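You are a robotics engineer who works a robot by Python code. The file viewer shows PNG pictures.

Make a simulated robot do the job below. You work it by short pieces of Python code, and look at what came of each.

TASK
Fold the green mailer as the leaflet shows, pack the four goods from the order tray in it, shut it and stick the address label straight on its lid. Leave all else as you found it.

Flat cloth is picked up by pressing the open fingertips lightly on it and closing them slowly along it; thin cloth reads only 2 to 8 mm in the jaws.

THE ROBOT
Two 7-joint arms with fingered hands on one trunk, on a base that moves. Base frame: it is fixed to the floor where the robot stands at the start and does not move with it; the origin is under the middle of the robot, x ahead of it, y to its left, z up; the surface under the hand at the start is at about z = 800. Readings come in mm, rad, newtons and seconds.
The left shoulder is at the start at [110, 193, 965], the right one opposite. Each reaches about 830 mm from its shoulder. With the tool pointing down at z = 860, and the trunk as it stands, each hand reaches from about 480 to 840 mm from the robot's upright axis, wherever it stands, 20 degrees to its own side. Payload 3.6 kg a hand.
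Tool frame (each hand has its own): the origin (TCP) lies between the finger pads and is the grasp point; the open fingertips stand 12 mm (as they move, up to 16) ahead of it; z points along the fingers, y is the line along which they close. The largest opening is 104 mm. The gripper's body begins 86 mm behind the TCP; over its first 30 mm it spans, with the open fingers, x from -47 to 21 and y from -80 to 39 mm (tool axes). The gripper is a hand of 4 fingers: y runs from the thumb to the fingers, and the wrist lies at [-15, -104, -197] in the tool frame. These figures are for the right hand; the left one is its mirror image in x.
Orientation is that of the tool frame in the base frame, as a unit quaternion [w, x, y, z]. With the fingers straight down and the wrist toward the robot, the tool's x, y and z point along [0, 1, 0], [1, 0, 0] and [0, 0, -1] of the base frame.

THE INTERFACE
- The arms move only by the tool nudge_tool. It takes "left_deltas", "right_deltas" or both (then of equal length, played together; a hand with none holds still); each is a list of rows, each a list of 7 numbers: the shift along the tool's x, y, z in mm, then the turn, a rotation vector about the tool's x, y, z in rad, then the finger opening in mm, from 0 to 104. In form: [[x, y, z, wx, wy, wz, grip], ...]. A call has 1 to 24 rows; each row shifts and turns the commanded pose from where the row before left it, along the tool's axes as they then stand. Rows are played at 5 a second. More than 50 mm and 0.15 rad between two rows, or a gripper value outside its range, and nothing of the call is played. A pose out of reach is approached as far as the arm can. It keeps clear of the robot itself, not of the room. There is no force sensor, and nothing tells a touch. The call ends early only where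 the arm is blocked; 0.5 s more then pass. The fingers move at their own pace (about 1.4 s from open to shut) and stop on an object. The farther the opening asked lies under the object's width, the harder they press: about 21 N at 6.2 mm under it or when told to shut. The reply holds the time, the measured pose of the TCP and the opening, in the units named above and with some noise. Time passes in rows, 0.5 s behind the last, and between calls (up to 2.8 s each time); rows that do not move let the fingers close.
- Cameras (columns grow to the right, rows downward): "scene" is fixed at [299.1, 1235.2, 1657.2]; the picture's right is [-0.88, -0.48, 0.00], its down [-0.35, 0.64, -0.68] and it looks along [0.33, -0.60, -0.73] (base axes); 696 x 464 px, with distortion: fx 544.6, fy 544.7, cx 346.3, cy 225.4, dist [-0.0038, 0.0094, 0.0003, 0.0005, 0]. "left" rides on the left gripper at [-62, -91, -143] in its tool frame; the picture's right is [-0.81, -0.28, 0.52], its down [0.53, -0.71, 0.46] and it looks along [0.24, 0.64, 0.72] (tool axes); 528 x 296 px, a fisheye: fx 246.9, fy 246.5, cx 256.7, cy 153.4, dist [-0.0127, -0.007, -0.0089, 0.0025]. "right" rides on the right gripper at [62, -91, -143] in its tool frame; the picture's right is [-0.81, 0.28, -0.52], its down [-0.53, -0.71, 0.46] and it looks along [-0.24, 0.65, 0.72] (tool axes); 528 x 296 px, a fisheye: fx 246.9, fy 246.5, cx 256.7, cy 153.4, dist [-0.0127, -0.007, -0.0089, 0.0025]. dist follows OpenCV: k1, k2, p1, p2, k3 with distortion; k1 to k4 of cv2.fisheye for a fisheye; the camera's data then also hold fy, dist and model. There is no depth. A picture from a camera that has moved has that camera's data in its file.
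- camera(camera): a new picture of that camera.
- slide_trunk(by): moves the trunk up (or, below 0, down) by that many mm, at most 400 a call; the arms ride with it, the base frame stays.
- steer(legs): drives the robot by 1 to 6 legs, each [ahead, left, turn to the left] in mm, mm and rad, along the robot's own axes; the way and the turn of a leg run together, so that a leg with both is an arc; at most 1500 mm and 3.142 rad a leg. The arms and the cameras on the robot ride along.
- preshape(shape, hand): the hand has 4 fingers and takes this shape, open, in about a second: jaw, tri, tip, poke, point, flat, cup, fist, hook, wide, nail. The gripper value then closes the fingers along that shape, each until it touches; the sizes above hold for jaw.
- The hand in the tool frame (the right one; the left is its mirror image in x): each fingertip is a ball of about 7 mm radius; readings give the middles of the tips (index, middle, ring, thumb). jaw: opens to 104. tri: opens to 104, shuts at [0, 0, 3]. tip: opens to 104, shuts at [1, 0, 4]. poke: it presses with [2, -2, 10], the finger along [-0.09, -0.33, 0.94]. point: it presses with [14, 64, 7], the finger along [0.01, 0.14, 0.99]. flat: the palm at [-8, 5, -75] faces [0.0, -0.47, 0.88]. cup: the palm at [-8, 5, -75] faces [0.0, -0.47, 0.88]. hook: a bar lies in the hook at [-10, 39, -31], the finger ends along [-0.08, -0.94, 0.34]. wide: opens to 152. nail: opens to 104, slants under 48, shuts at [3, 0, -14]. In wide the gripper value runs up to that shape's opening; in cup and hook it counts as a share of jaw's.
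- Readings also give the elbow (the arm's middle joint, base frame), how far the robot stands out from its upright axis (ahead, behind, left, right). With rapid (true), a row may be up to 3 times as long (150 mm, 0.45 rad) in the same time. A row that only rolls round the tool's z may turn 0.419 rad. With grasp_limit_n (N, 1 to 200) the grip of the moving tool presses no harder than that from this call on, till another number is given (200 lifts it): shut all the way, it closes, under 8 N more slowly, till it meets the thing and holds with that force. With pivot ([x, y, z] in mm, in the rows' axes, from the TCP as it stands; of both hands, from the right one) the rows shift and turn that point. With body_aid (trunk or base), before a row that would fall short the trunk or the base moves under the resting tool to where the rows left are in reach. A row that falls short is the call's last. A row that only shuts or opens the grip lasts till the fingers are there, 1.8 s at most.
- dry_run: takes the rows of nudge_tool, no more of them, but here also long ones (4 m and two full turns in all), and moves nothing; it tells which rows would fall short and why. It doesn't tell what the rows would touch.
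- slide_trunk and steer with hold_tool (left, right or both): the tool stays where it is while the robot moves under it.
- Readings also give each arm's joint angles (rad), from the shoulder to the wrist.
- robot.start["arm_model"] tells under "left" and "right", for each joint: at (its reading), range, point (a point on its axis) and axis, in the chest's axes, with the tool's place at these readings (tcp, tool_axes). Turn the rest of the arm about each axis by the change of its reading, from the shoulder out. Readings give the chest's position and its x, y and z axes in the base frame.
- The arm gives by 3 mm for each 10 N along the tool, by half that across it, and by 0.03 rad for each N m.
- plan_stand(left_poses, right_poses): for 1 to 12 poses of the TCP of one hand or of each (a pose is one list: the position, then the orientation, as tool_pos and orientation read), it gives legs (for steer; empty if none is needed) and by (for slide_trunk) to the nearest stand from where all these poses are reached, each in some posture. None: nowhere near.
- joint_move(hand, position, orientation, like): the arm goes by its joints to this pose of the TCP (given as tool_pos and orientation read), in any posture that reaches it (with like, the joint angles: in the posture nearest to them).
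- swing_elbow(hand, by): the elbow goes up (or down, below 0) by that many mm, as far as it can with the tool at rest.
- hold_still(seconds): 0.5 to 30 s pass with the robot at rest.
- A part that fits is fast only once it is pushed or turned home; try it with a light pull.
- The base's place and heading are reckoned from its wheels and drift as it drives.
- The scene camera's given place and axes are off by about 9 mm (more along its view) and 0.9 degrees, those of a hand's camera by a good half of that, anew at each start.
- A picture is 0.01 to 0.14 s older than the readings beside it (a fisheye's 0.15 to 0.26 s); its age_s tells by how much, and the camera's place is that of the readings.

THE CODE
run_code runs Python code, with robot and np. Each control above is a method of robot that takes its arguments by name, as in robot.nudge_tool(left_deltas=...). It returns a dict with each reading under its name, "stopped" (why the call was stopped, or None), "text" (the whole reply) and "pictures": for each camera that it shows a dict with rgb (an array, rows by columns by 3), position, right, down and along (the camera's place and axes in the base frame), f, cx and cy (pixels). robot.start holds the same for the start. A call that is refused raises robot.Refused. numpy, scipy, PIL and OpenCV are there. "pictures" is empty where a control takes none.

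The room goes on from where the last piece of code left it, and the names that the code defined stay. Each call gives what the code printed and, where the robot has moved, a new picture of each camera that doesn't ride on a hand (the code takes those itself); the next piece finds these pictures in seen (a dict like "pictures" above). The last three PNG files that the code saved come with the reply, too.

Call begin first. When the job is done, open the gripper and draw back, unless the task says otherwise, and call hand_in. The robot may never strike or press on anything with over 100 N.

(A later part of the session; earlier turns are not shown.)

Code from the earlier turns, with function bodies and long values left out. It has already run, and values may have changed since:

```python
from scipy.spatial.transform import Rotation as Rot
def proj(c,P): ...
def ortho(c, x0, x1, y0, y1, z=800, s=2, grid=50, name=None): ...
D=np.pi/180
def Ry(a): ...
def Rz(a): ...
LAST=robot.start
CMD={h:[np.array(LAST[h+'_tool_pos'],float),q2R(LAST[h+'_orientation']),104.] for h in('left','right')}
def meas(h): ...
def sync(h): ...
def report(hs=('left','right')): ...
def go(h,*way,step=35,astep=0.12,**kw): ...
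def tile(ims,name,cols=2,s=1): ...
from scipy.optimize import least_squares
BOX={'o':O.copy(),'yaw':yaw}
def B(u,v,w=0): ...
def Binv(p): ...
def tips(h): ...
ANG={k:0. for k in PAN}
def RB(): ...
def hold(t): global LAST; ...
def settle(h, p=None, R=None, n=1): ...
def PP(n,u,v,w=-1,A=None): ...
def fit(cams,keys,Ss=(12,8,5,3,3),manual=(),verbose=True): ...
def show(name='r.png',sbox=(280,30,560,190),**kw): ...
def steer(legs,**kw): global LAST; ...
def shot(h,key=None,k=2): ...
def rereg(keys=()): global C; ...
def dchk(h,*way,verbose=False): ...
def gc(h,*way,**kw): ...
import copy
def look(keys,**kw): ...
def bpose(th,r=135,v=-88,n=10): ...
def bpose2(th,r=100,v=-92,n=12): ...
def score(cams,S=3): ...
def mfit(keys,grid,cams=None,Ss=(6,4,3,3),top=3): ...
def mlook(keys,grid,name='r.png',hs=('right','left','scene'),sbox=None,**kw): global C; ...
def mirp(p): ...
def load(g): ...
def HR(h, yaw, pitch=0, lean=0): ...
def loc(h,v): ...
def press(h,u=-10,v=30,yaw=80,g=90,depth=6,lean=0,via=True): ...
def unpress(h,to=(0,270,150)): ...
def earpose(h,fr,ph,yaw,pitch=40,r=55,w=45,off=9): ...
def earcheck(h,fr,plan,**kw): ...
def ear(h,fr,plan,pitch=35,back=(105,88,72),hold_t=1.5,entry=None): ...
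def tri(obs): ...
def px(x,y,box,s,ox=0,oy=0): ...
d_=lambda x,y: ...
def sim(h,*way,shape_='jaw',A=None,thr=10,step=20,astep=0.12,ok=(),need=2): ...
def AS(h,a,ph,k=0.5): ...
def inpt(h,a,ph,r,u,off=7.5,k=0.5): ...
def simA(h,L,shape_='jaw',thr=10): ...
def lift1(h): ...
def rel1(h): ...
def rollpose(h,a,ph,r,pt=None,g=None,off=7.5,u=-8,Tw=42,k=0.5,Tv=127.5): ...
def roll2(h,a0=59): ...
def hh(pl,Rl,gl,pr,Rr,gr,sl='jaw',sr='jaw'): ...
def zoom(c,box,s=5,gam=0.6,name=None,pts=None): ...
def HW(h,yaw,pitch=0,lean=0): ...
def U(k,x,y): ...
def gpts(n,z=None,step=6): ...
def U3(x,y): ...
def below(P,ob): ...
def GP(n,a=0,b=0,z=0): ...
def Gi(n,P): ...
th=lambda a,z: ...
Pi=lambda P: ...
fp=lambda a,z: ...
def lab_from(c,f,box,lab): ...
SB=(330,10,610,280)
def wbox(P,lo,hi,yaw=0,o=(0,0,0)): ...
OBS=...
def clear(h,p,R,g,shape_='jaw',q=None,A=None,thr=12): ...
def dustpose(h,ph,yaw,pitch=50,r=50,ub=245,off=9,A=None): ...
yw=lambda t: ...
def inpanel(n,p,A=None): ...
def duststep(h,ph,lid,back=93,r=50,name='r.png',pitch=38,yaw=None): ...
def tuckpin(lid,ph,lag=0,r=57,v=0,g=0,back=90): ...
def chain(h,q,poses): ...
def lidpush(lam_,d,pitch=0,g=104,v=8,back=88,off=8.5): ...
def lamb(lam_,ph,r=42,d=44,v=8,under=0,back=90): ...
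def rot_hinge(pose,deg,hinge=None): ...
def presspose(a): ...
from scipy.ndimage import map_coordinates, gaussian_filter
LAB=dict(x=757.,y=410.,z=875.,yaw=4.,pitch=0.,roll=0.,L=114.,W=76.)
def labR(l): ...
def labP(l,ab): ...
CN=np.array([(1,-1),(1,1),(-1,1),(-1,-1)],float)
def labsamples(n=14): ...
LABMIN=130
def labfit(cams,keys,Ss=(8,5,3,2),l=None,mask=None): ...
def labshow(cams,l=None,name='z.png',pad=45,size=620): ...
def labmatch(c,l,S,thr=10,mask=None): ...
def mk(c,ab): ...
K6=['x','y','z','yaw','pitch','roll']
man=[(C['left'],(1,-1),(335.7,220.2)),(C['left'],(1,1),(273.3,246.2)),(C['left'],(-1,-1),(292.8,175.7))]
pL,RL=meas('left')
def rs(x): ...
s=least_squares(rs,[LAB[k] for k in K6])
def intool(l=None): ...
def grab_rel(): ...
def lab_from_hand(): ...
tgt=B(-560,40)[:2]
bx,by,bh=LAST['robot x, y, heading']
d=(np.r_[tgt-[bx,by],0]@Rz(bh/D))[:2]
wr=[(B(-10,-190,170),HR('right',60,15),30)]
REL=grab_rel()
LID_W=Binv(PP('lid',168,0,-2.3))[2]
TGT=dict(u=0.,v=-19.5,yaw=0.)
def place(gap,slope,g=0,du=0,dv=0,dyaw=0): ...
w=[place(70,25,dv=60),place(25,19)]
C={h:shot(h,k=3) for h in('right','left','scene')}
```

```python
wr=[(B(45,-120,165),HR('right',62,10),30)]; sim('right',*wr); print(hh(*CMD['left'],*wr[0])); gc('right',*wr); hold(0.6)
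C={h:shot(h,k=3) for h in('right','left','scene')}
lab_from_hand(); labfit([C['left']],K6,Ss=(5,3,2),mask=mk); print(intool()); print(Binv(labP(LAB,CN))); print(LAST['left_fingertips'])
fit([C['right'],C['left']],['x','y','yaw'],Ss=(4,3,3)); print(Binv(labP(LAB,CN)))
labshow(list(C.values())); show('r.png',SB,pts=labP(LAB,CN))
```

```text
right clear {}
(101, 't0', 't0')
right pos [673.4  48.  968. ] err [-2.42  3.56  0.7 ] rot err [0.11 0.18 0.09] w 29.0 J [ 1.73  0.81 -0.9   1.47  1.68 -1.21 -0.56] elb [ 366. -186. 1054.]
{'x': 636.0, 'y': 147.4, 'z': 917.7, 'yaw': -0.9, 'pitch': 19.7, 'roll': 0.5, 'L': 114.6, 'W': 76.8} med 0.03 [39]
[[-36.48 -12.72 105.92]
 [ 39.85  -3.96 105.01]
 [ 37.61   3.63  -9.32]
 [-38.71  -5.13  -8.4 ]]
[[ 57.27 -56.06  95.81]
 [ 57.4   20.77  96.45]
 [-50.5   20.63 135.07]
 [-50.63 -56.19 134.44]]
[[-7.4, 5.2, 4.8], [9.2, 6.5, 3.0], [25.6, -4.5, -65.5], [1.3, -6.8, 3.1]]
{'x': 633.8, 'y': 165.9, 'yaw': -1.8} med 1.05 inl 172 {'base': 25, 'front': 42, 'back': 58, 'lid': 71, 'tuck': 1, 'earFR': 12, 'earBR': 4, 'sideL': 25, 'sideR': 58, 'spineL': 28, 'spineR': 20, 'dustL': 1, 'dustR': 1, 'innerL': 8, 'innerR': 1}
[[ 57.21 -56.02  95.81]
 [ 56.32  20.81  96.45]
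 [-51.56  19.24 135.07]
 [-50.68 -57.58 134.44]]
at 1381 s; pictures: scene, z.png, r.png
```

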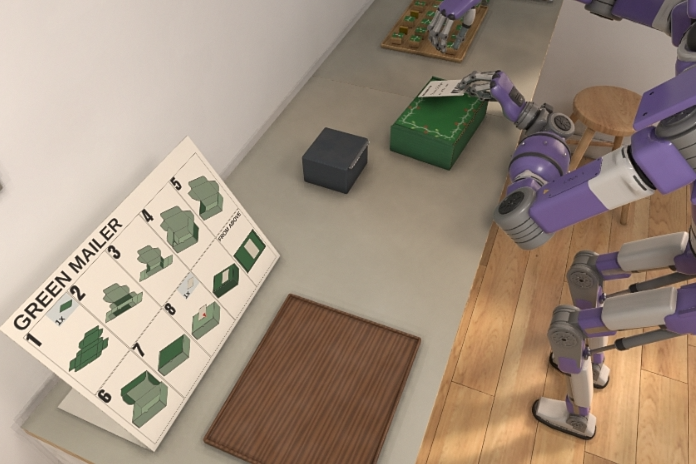

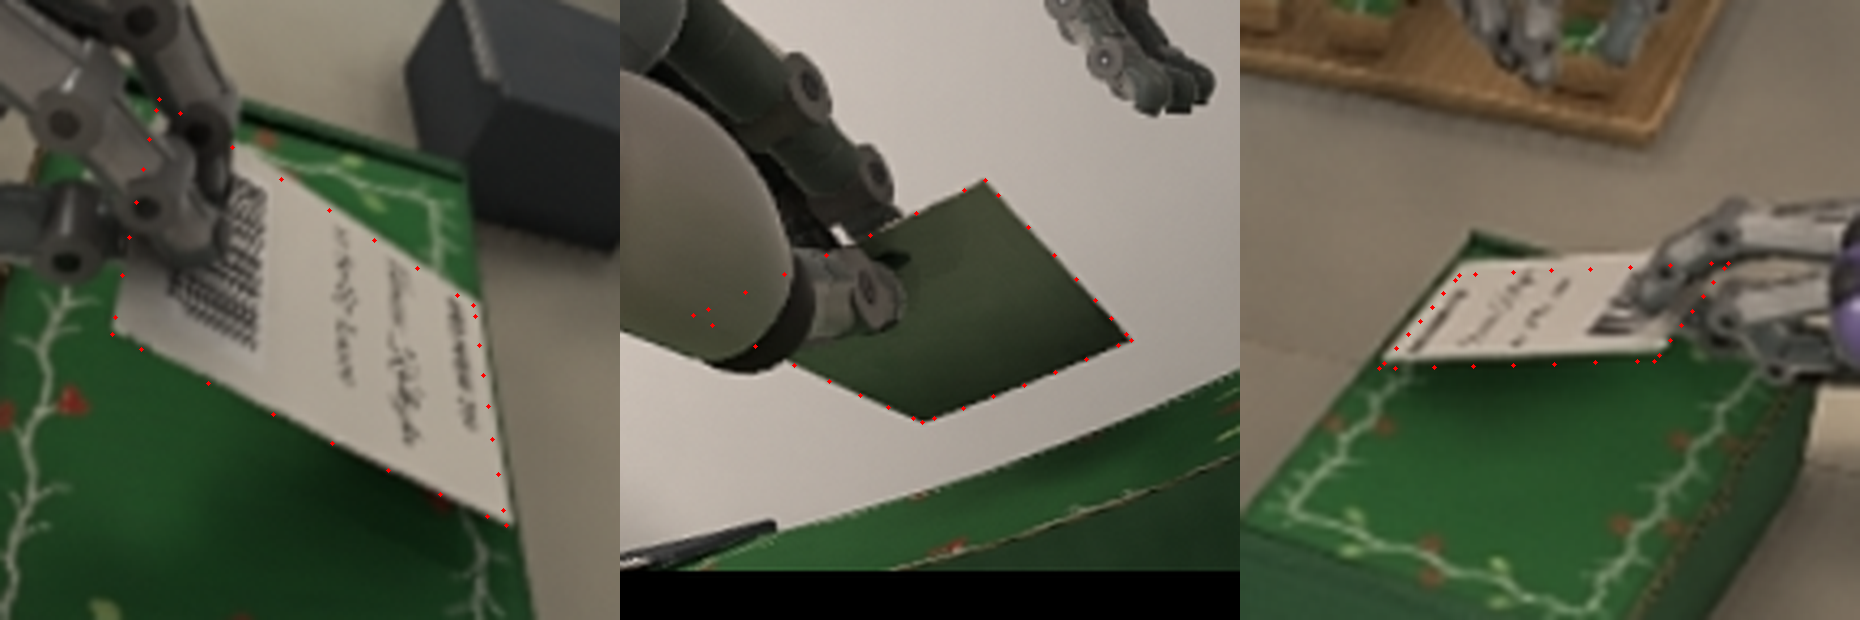

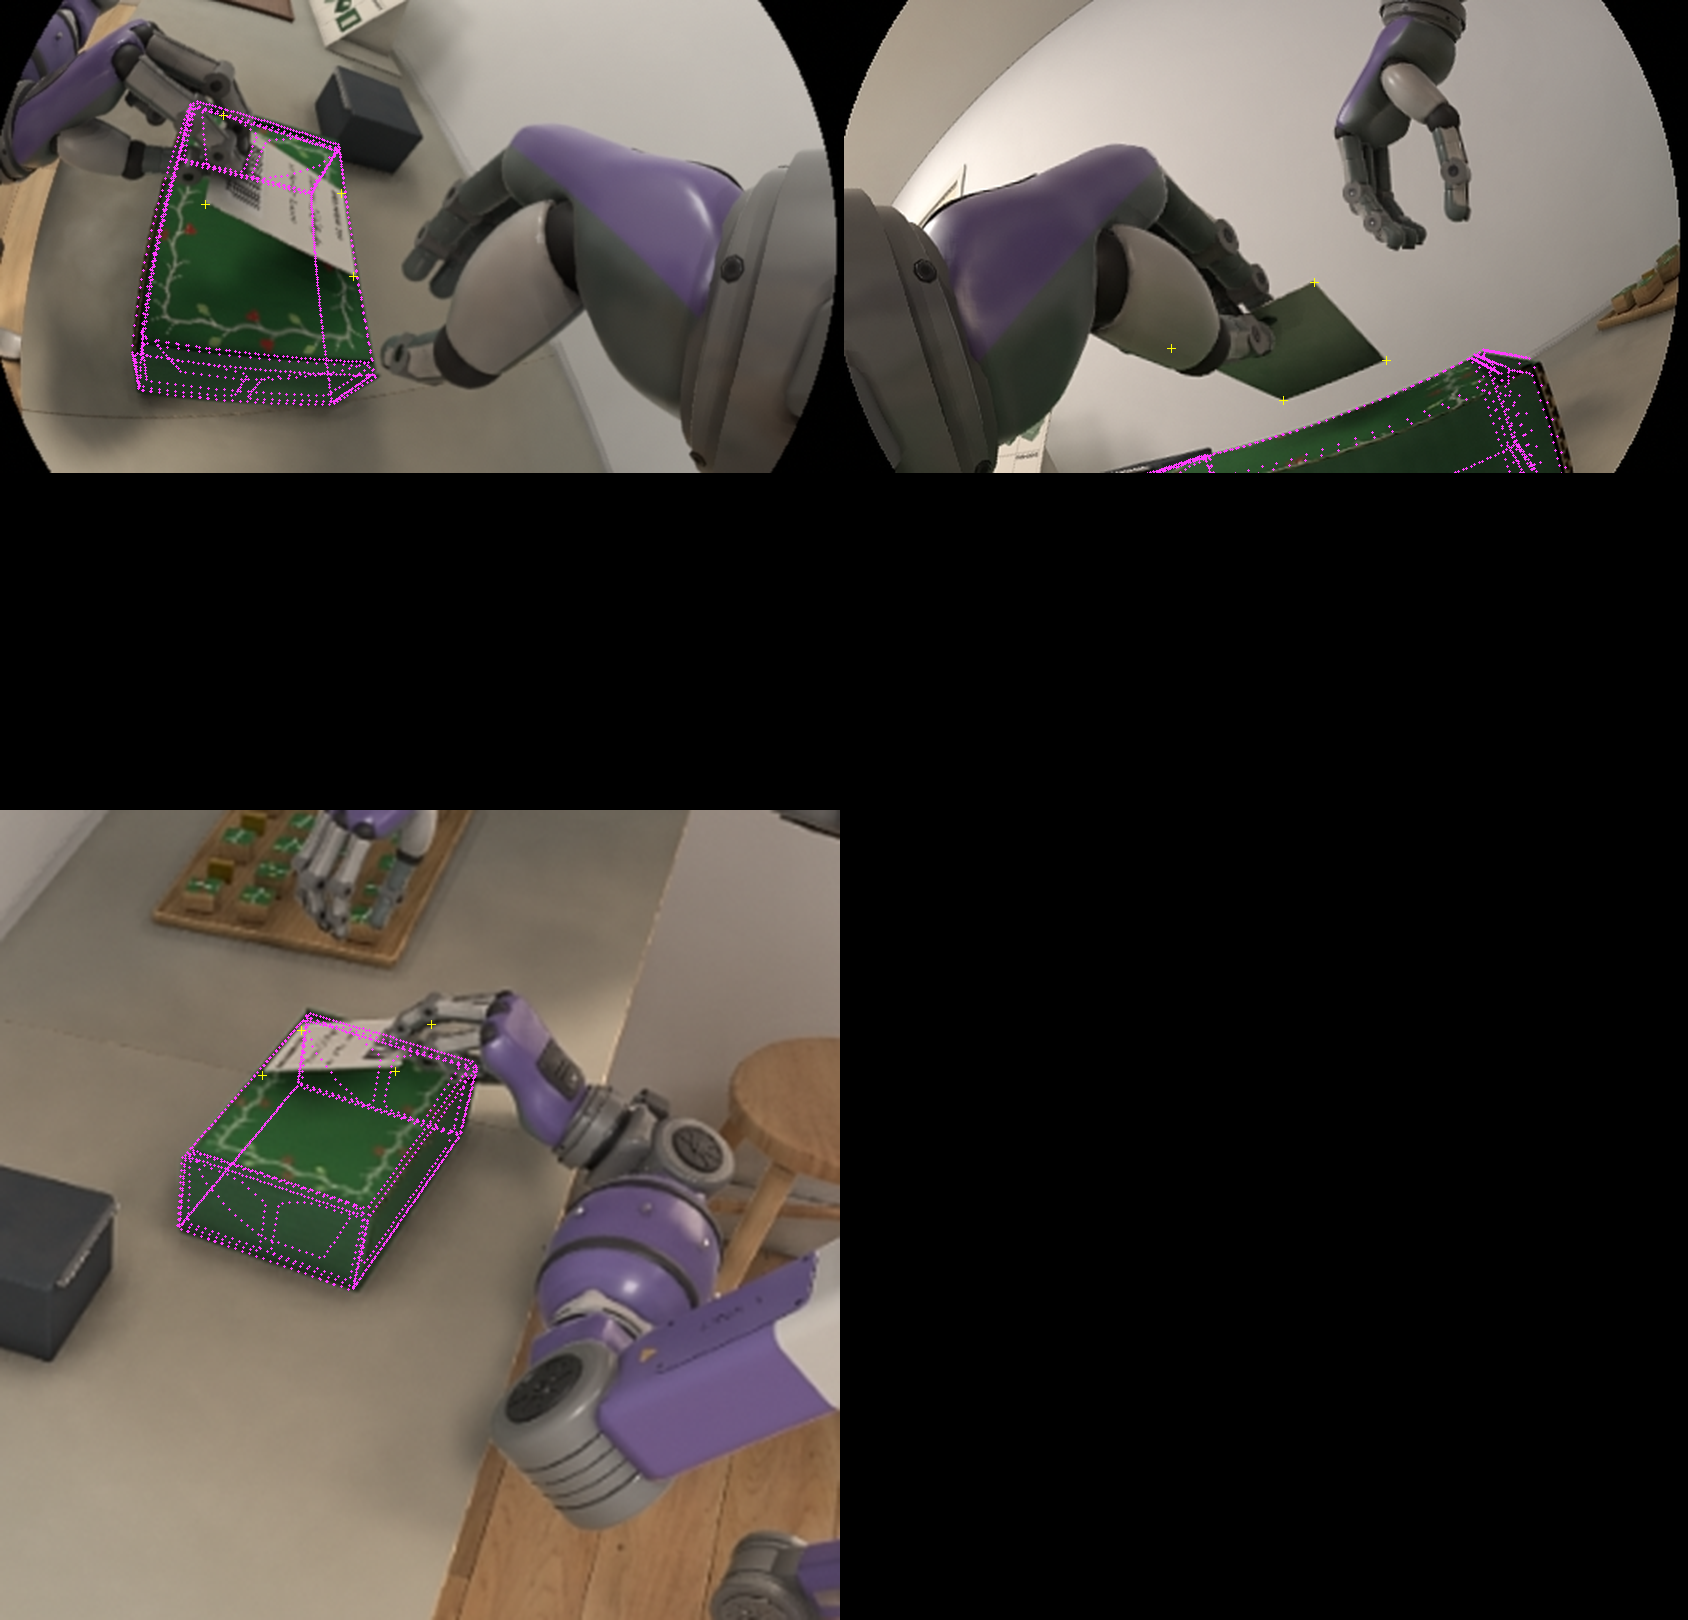

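```python
REL=grab_rel(); BOX['o']=np.array([633.2,165.5,802.3]); BOX['yaw']=-1.3
sync('left'); CMD['left'][2]=0
go('left',place(7,18),step=6,quiet=True); hold(0.6); report(['left'])
C={h:shot(h,k=3) for h in('right','left','scene')}
def relmeas():
    global LABMIN
    lab_from_hand(); labfit([C['left']],K6,Ss=(5,3,2),mask=mk); L0=dict(LAB); B0_=copy.deepcopy(BOX)
    print('left-cam label in box',Binv(labP(LAB,CN)).round(1).tolist(),'yaw',round(LAB['yaw']-BOX['yaw'],2))
    for h in('right','scene'):
        LABMIN=95; fit([C[h]],['x','y','yaw'],Ss=(4,3,2,2)); labfit([C[h]],['x','y','yaw'],Ss=(4,3,2),mask=mk)
        print(h,'far edge mid',Binv(labP(LAB,[(1,0)]))[0].round(1),'yaw',round(LAB['yaw']-BOX['yaw'],2))
        LAB.update(L0); BOX.update(copy.deepcopy(B0_))
relmeas(); print(intool())
tile([ortho(C[h],540,730,30,300,802.3+73.5,s=3.2,grid=False) for h in('right','scene')],'z.png',2)
```

```text
left pos [589.6 147.6 915.5] err [-0.26  0.09 -1.22] rot err [-0.21 -0.39  0.18] w 0.0 J [ 1.22  0.21 -1.54  1.76 -1.29 -1.59  1.69] elb [347. 446. 885.]
{'x': 637.4, 'y': 148.0, 'z': 901.3, 'yaw': -1.2, 'pitch': 17.9, 'roll': -0.5, 'L': 114.6, 'W': 76.8} med 0.03 [39]
left-cam label in box [[59.3, -55.7, 81.8], [58.9, 21.1, 81.1], [-50.1, 20.9, 116.3], [-49.8, -55.9, 116.9]] yaw 0.09
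{'x': 634.2, 'y': 166.0, 'yaw': -2.1} med 0.9 inl 134 {'base': 25, 'front': 29, 'back': 35, 'lid': 33, 'tuck': 1, 'earFR': 12, 'earBR': 3, 'sideL': 22, 'sideR': 49, 'spineL': 21, 'spineR': 1}
{'x': 637.3, 'y': 145.9, 'z': 901.3, 'yaw': -1.5, 'pitch': 17.9, 'roll': -0.5, 'L': 114.6, 'W': 76.8} med 0.24 [32]
right far edge mid [ 58.4 -19.4  81.5] yaw 0.6
{'x': 633.2, 'y': 165.0, 'yaw': -1.1} med 0.44 inl 283 {'base': 64, 'front': 43, 'back': 45, 'lid': 32, 'tuck': 29, 'earFL': 8, 'earFR': 4, 'earBL': 22, 'sideL': 39, 'sideR': 21, 'spineL': 1, 'spineR': 16}
{'x': 637.7, 'y': 140.2, 'z': 901.3, 'yaw': 0.6, 'pitch': 17.9, 'roll': -0.5, 'L': 114.6, 'W': 76.8} med 0.24 [32]
scene far edge mid [ 59.5 -23.1  81.5] yaw 1.64
[[-34.81 -10.44 107.33]
 [ 41.55  -2.07 106.42]
 [ 39.3    6.03  -7.87]
 [-37.07  -2.33  -6.96]]
at 1383 s; pictures: scene, z.png
```

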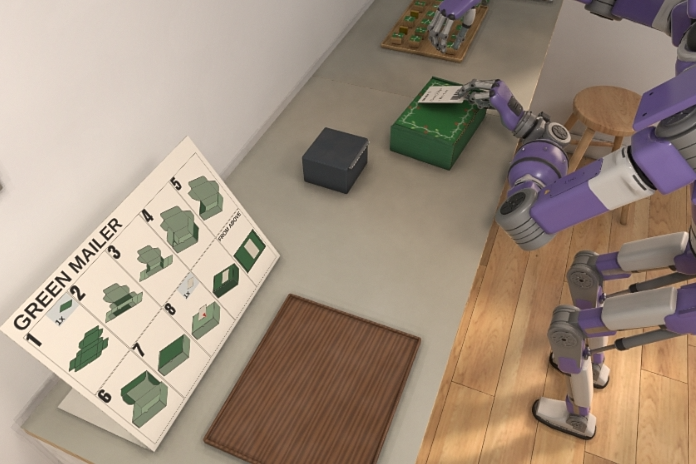

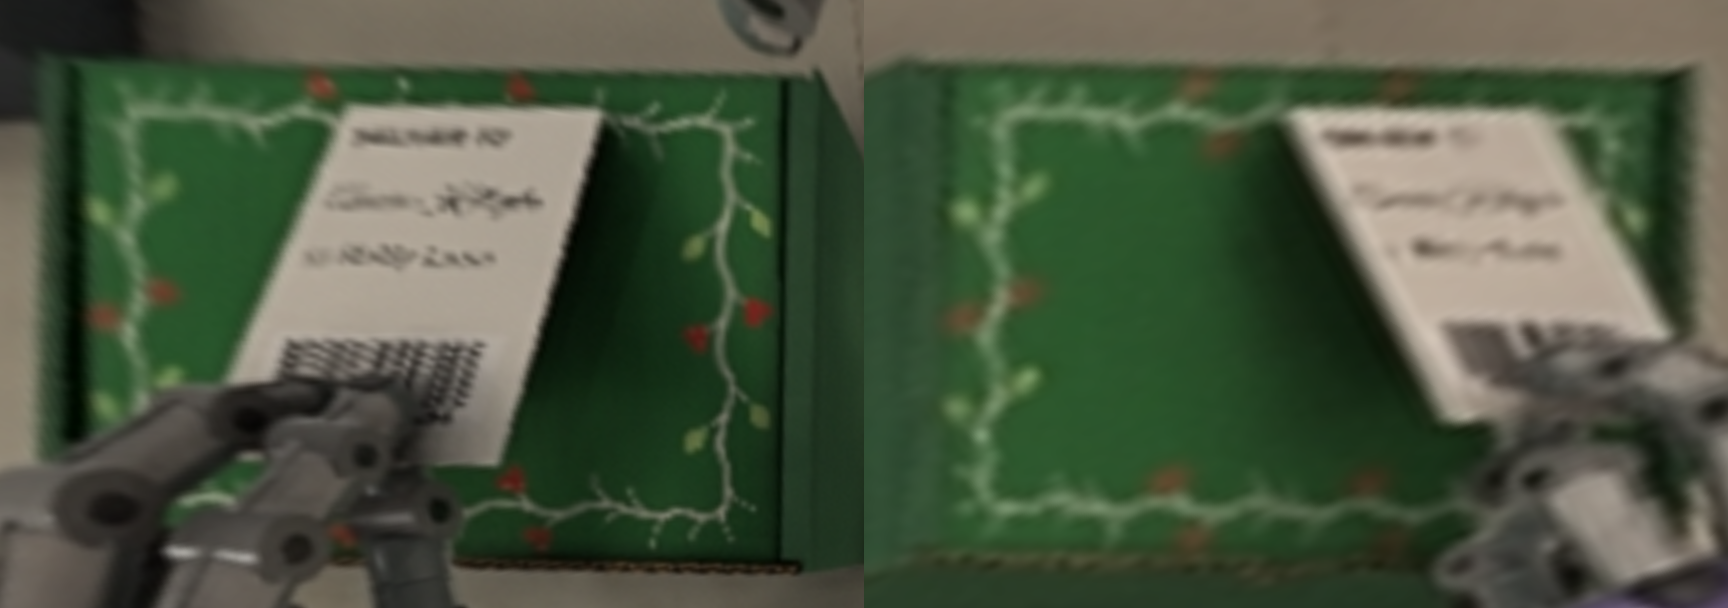

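```python
REL=grab_rel(); pL,RL=meas('left')
far=labP(LAB,[(1,0)])[0]; M0=pL+RL[:,2]*3.5; ell=(far-M0)@labR(LAB)[:,0]; lat=(M0-far)@labR(LAB)[:,1]; print(ell,lat,Binv(far))
far_t=B(Binv(far)[0]-1.3,Binv(far)[1]-1.0,73.6); Rq=Rz(-0.3)@RL
def lay(slope,dp,gap=0):
    Rl=Rz(LAB['yaw']-0.3)@Ry(slope); M=far_t+[0,0,gap]-Rl[:,0]*ell+Rl[:,1]*lat; R=RB()@Ry(dp)@RB().T@Rq
    return M-R[:,2]*3.5,R,0
W=[lay(17.9,0,3),lay(17.9,0,0),lay(16,3),lay(14,7),lay(12,11),lay(10,14)]
simA('left',[w+(ANG,) for w in W],thr=14)
sync('left'); CMD['left'][2]=0; assert dchk('left',*W)
go('left',*W,step=3,astep=0.03); hold(0.6); print(Binv(tips('left')[[0,1,3]]))
C={h:shot(h,k=3) for h in('right','left','scene')}
LAB.update(dict(zip('xyz',far_t-(RB()@Ry(10))[:,0]*57.3)),pitch=10,roll=0); LABMIN=95
labfit([C['right']],['x','y','yaw'],Ss=(5,3,2),mask=mk); print(Binv(labP(LAB,CN)))
labshow(list(C.values()))
```

```text
103.60541147141484 -1.4388055520899323 [ 59.11 -17.32  81.46]
0 [-44. -19. 109.] g 0 ik 0.0 {('front', 'th'): 12, ('lid', 'th'): 12, ('tuck', 'th'): 12}
1 [-44. -19. 106.] g 0 ik 0.0 {('front', 'th'): 9, ('lid', 'th'): 9, ('tuck', 'th'): 9, ('lid', 'tt'): 13}
2 [-45. -19. 103.] g 0 ik 0.0 {('front', 'th'): 8, ('lid', 'th'): 8, ('tuck', 'th'): 8, ('lid', 'tt'): 11, ('tuck', 'tt'): 13}
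3 [-46. -19. 100.] g 0 ik 0.0 {('lid', 'th'): 7, ('tuck', 'th'): 7, ('front', 'th'): 8, ('lid', 'tt'): 9, ('tuck', 'tt'): 11, ('front', 'tt'): 14}
4 [-47. -19.  97.] g 0 ik 0.0 {('lid', 'th'): 5, ('tuck', 'th'): 6, ('front', 'th'): 7, ('lid', 'tt'): 7, ('tuck', 'tt'): 9, ('front', 'tt'): 12}
5 [-47. -19.  93.] g 0 ik 0.0 {('lid', 'th'): 3, ('lid', 'tt'): 4, ('tuck', 'th'): 4, ('front', 'th'): 5, ('tuck', 'tt'): 6, ('front', 'tt'): 9, ('lid', 't2'): 13, ('lid', 't1'): 13}
left pos [585.8 145.8 896.6] err [ 0.35 -1.45  1.08] rot err [ 0.29 -0.04  0.48] w 0.0 J [ 1.19  0.21 -1.47  1.88 -1.06 -1.58  1.54] elb [341. 443. 877.]
[[-39.94 -27.45  97.44]
 [-41.73 -10.8   97.66]
 [-47.39 -20.19  86.74]]
{'x': 633.2, 'y': 145.8, 'z': np.float64(885.9), 'yaw': -1.5, 'pitch': 10, 'roll': 0, 'L': 114.6, 'W': 76.8} med 0.23 [32]
[[ 56.76 -58.31  73.6 ]
 [ 57.09  18.52  73.6 ]
 [-55.77  19.01  93.5 ]
 [-56.1  -57.82  93.5 ]]
at 1386 s; pictures: scene, z.png
```

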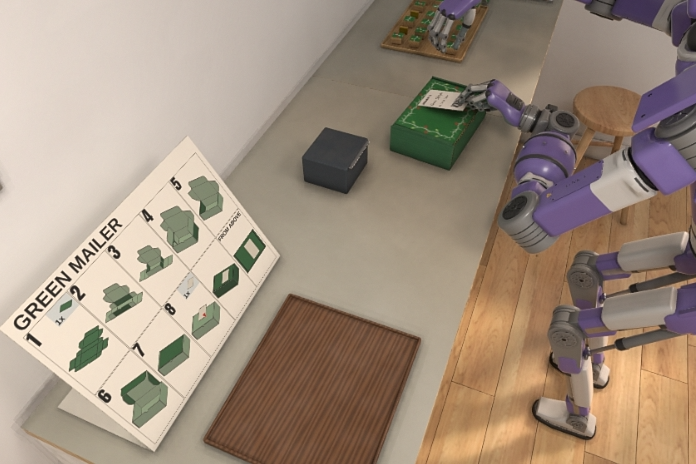

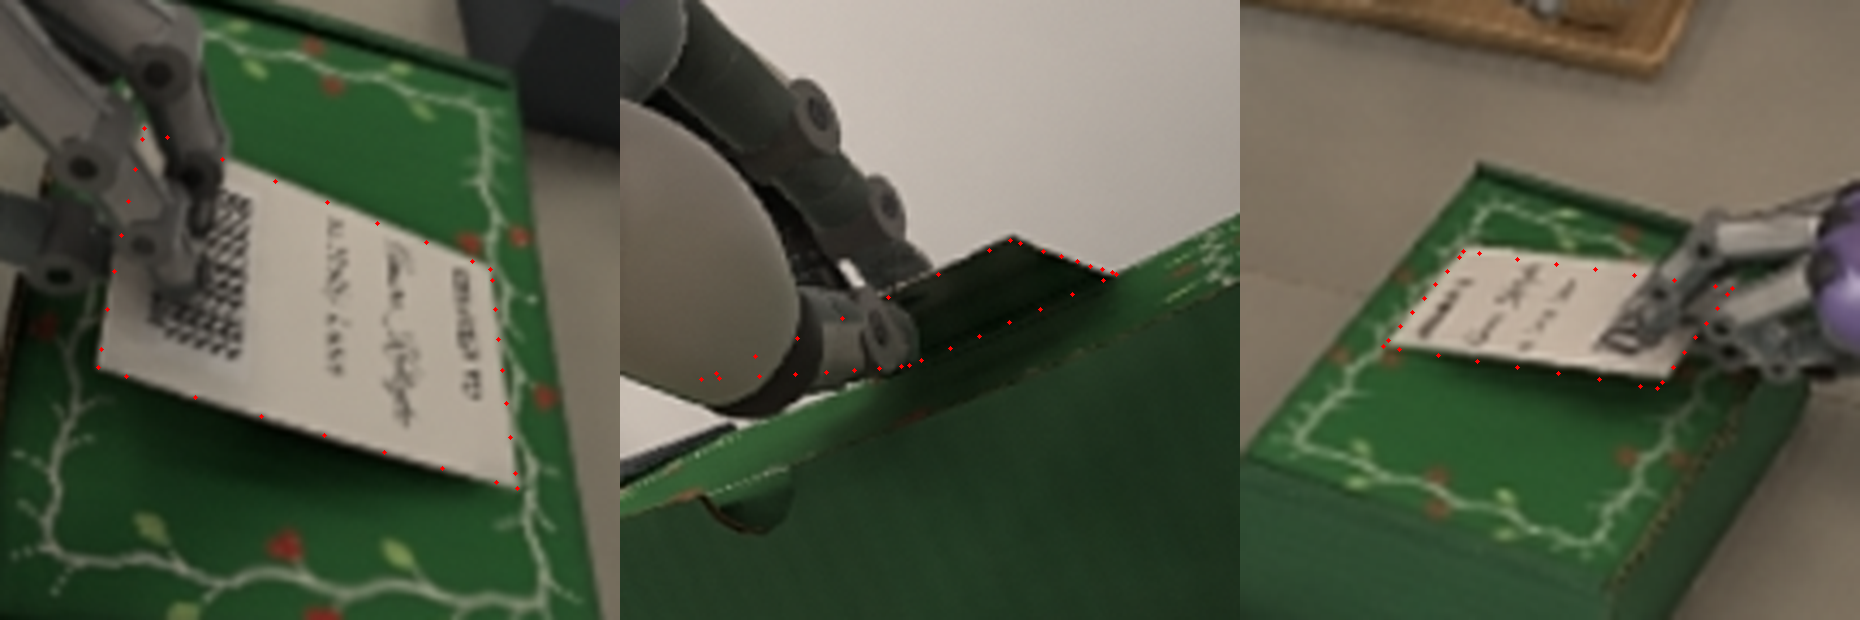

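```python
p,R,_=CMD['left']
go('left',(p+R[:,1]*3,R,5,2),(p+R[:,1]*6,R,10,2),quiet=True); hold(0.6); print(Binv(tips('left')[[0,1,3]]))
C={h:shot(h,k=2) for h in('right','left','scene')}
labfit([C['right']],['x','y','yaw'],Ss=(5,3,2),mask=mk); print(Binv(labP(LAB,CN))); labshow(list(C.values()),name='a.png')
go('left',(CMD['left'][0]+RB()@[-5,0,0],None),step=2.5,quiet=True); hold(0.6); print(Binv(tips('left')[[0,1,3]]))
C={h:shot(h,k=2) for h in('right','left','scene')}
labfit([C['right']],['x','y','yaw'],Ss=(5,3,2),mask=mk); print(Binv(labP(LAB,CN))); labshow(list(C.values()))
```

```text
[[-34.64 -26.63 109.46]
 [-36.83  -9.3  106.73]
 [-48.63 -20.69  86.45]]
{'x': 633.7, 'y': 145.7, 'z': np.float64(885.9), 'yaw': -1.5, 'pitch': 10, 'roll': 0, 'L': 114.6, 'W': 76.8} med 0.29 [32]
[[ 57.26 -58.39  73.6 ]
 [ 57.47  18.44  73.6 ]
 [-55.39  18.74  93.5 ]
 [-55.59 -58.09  93.5 ]]
[[-40.33 -27.26 108.96]
 [-42.52  -9.93 106.23]
 [-54.31 -21.32  85.95]]
{'x': 633.4, 'y': 145.5, 'z': np.float64(885.9), 'yaw': -1.5, 'pitch': 10, 'roll': 0, 'L': 114.6, 'W': 76.8} med 0.28 [32]
[[ 56.91 -58.58  73.6 ]
 [ 57.18  18.25  73.6 ]
 [-55.68  18.65  93.5 ]
 [-55.95 -58.18  93.5 ]]
at 1389 s; pictures: scene, a.png, z.png
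```

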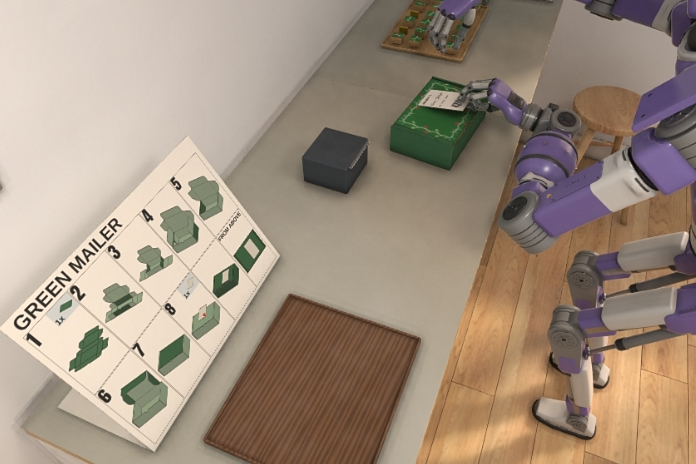

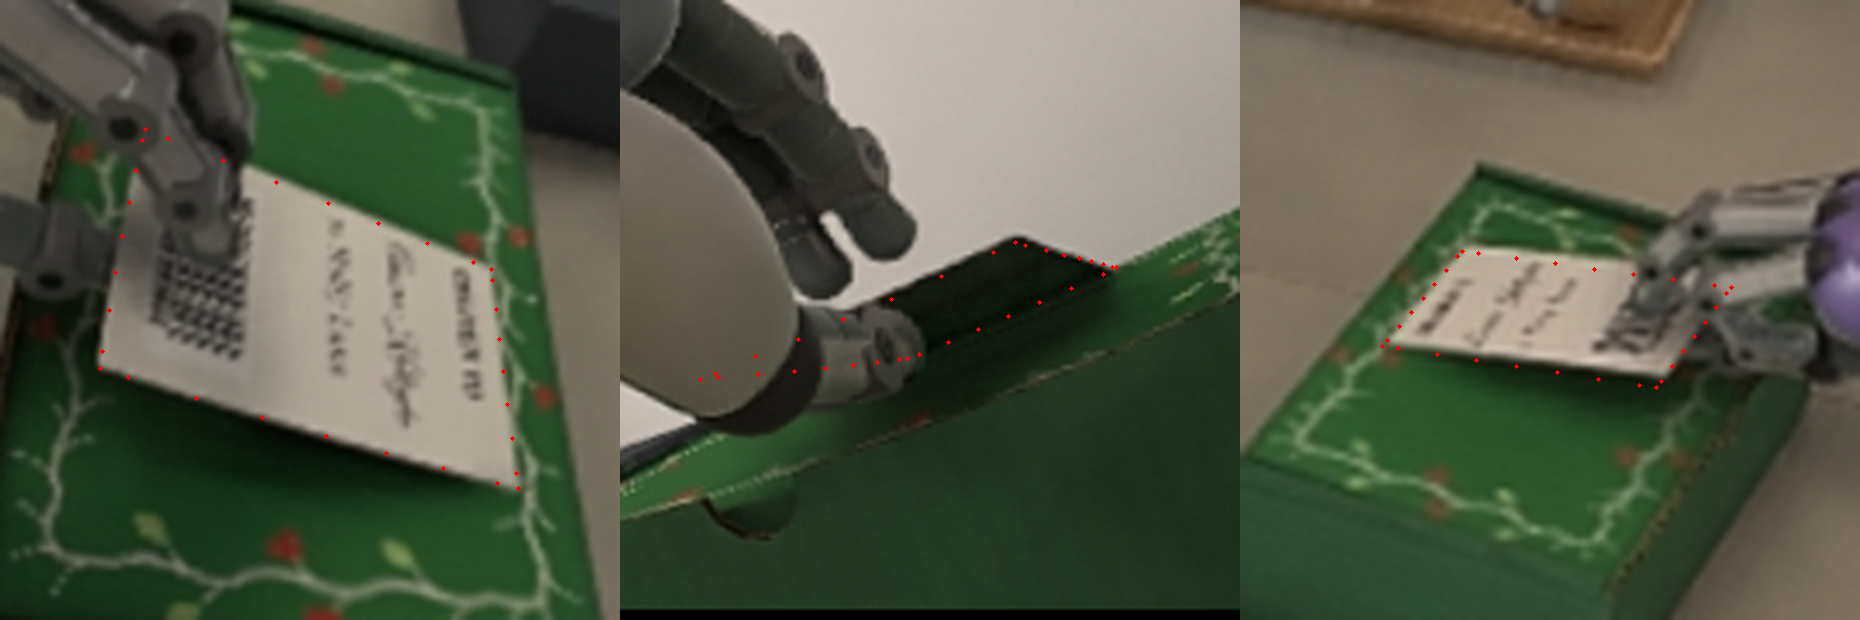

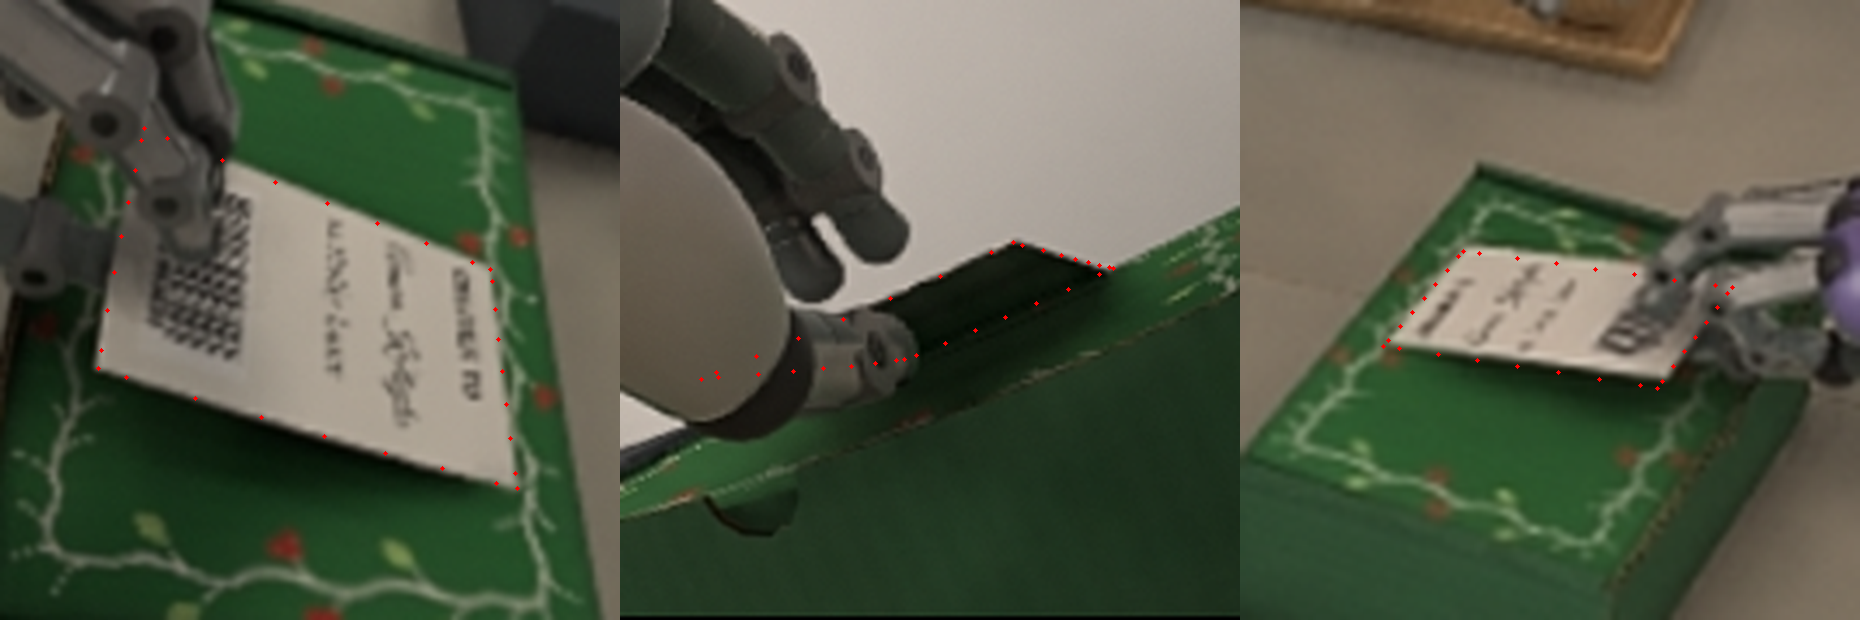

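```python
print(BOX); print(LAB); print(K6)
for h in ['left','right']:
    print(h, np.round(Binv(CMD[h][0]),1), np.round(CMD[h][1],3).tolist(), CMD[h][2])
print(LAST.keys())
print(list(C.keys())[-10:])
```

```text
{'o': array([633.2, 165.5, 802.3]), 'yaw': -1.3, 'tilt': array([0., 0.])}
{'x': 633.3611235551841, 'y': 145.52442614161455, 'z': np.float64(885.8500405803151), 'yaw': -1.5058924342100817, 'pitch': 10, 'roll': 0, 'L': 114.60021887641017, 'W': 76.82979129787888}
['x', 'y', 'z', 'yaw', 'pitch', 'roll']
left [-49.5 -18.6  98.5] [[-0.019, 0.466, 0.885], [0.994, 0.106, -0.035], [-0.11, 0.879, -0.465]] 10
right [  45.4 -120.1  165. ] [[-0.875, 0.478, 0.084], [0.485, 0.861, 0.152], [-0.0, 0.174, -0.985]] 30
dict_keys(['stopped', 'text', 'time', 'left_tool_pos', 'left_orientation', 'left_width', 'left_shape', 'left_fingertips', 'left_joint angles', 'left_elbow', 'right_tool_pos', 'right_orientation', 'right_width', 'right_shape', 'right_fingertips', 'right_joint angles', 'right_elbow', 'trunk travel left (down, up)', 'robot x, y, heading', 'stands out', 'chest position', 'chest axes', 'pictures'])
['right', 'left', 'scene']
at 1389 s; pictures: none, as the robot has not moved
```

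```python
cr=shot('right'); cl=shot('left')
print(np.round([Binv(t) for t in tips('left')],1))
print(np.round([Binv(t) for t in tips('right')],1))
from PIL import Image
Image.fromarray(cr['rgb']).resize((1584,888),Image.LANCZOS).save('a.png')
Image.fromarray(cl['rgb']).resize((1056,592),Image.LANCZOS).save('b.png')
cs=shot('scene')
zoom(cs,SB,s=4,name='c.png')
```

```text
[[ -40.3  -27.3  109. ]
 [ -42.5   -9.9  106.2]
 [-103.7    4.2  116.5]
 [ -54.3  -21.3   85.9]]
[[  47.6  -94.   164.7]
 [  63.5 -101.3  165.6]
 [  78.6 -110.1  168.4]
 [  33.  -136.8  158.4]]
at 1389 s; pictures: a.png, b.png, c.png
```

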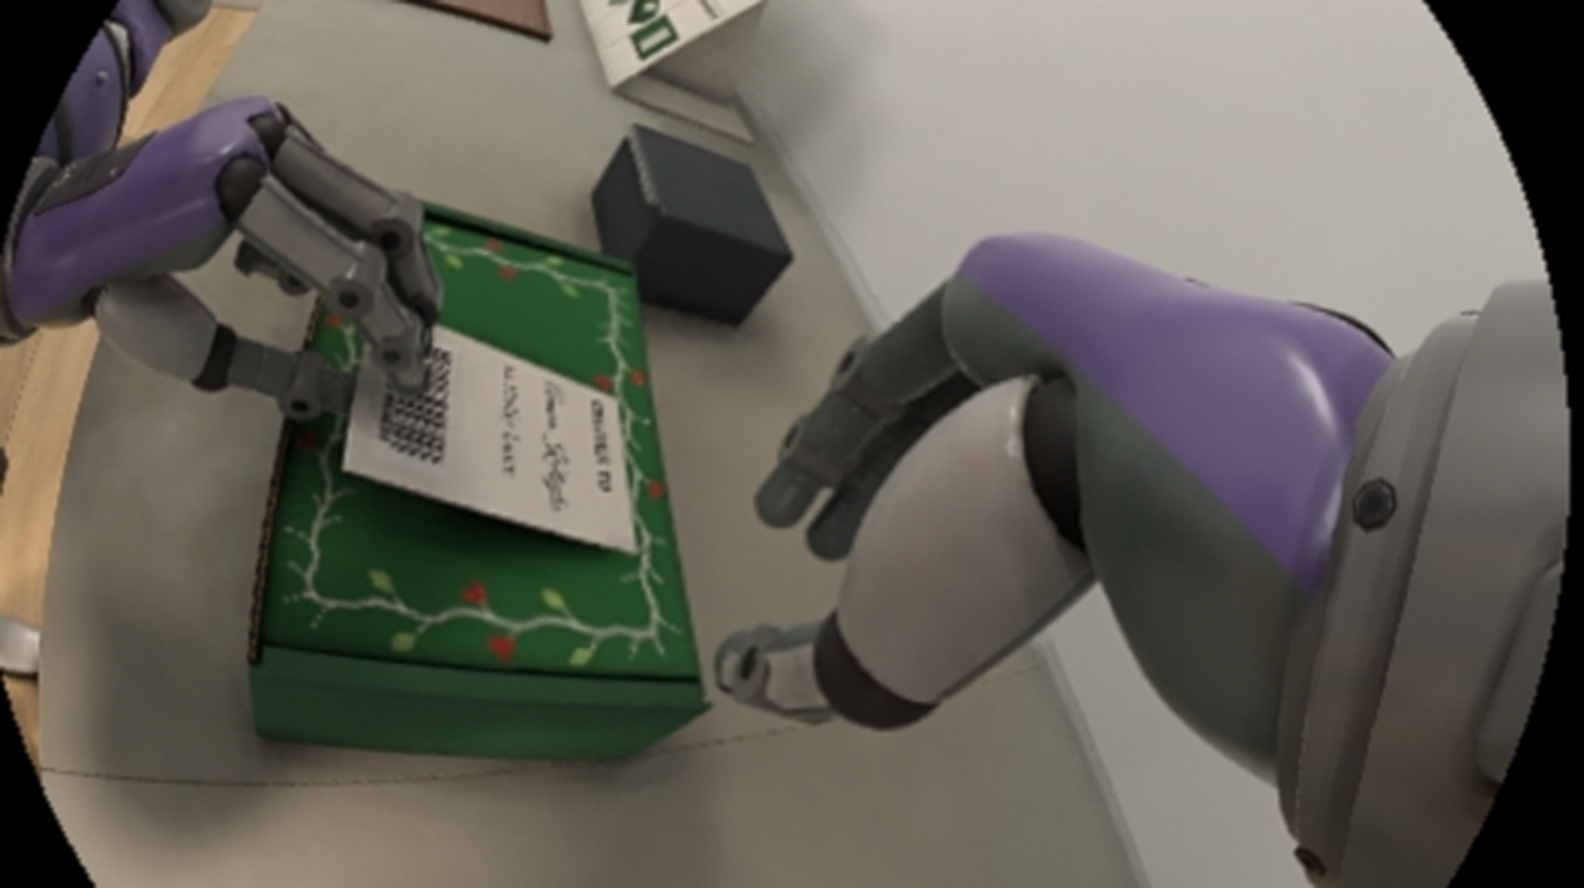

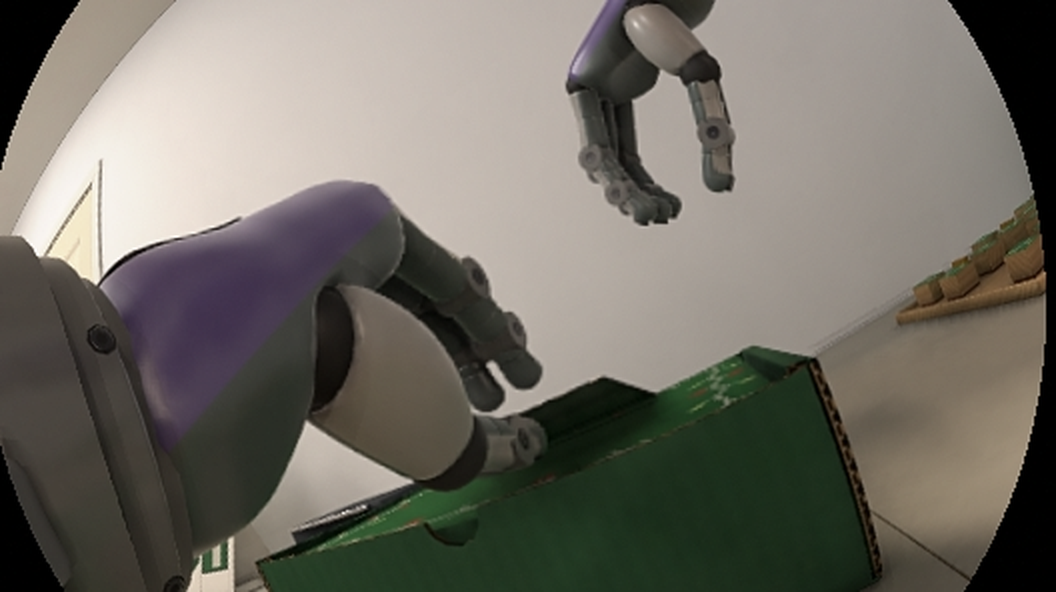

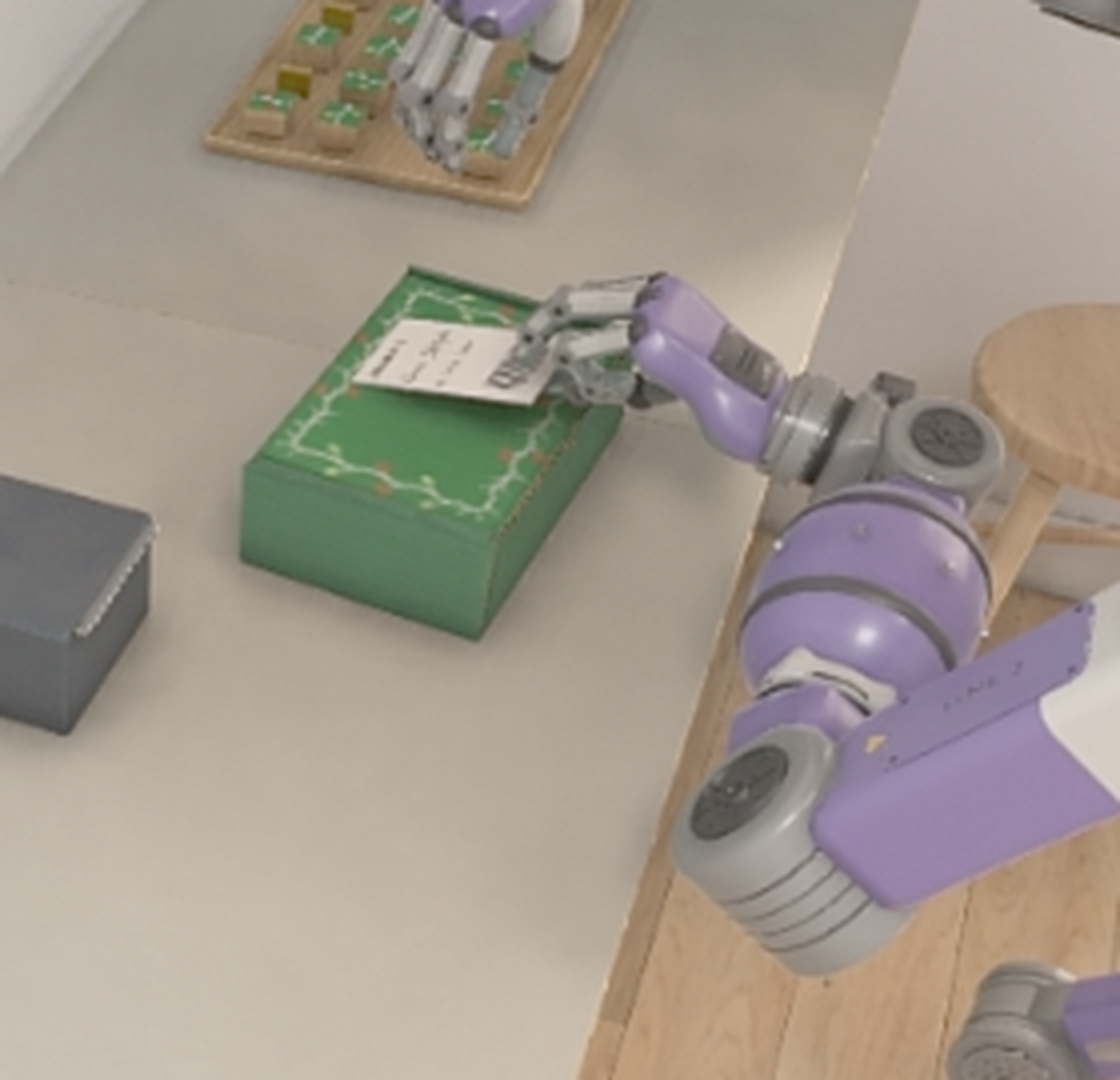

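```python
p0,R0=CMD['left'][0].copy(),CMD['left'][1].copy()
du=B(-1,0,0)-B(0,0,0)
try:
    r=gc('left',(p0+du*16,R0,10,10))
except Exception as e:
    print('ERR',e)
hold(0.8)
print(np.round([Binv(t) for t in tips('left')],1))
cr=shot('right'); cl=shot('left')
Image.fromarray(cr['rgb']).resize((1584,888),Image.LANCZOS).save('a.png')
Image.fromarray(cl['rgb']).resize((1056,592),Image.LANCZOS).save('b.png')
```

```text
left pos [567.1 149.4 900.4] err [-0.15  1.04 -0.39] rot err [ 0.26 -0.16  0.38] w 9.7 J [ 1.16  0.22 -1.48  1.94 -1.1  -1.61  1.5 ] elb [336. 448. 875.]
[[ -55.5  -25.   108.1]
 [ -57.7   -7.7  105.3]
 [-118.9    6.5  115.6]
 [ -69.5  -19.1   85. ]]
at 1392 s; pictures: scene, a.png, b.png
```

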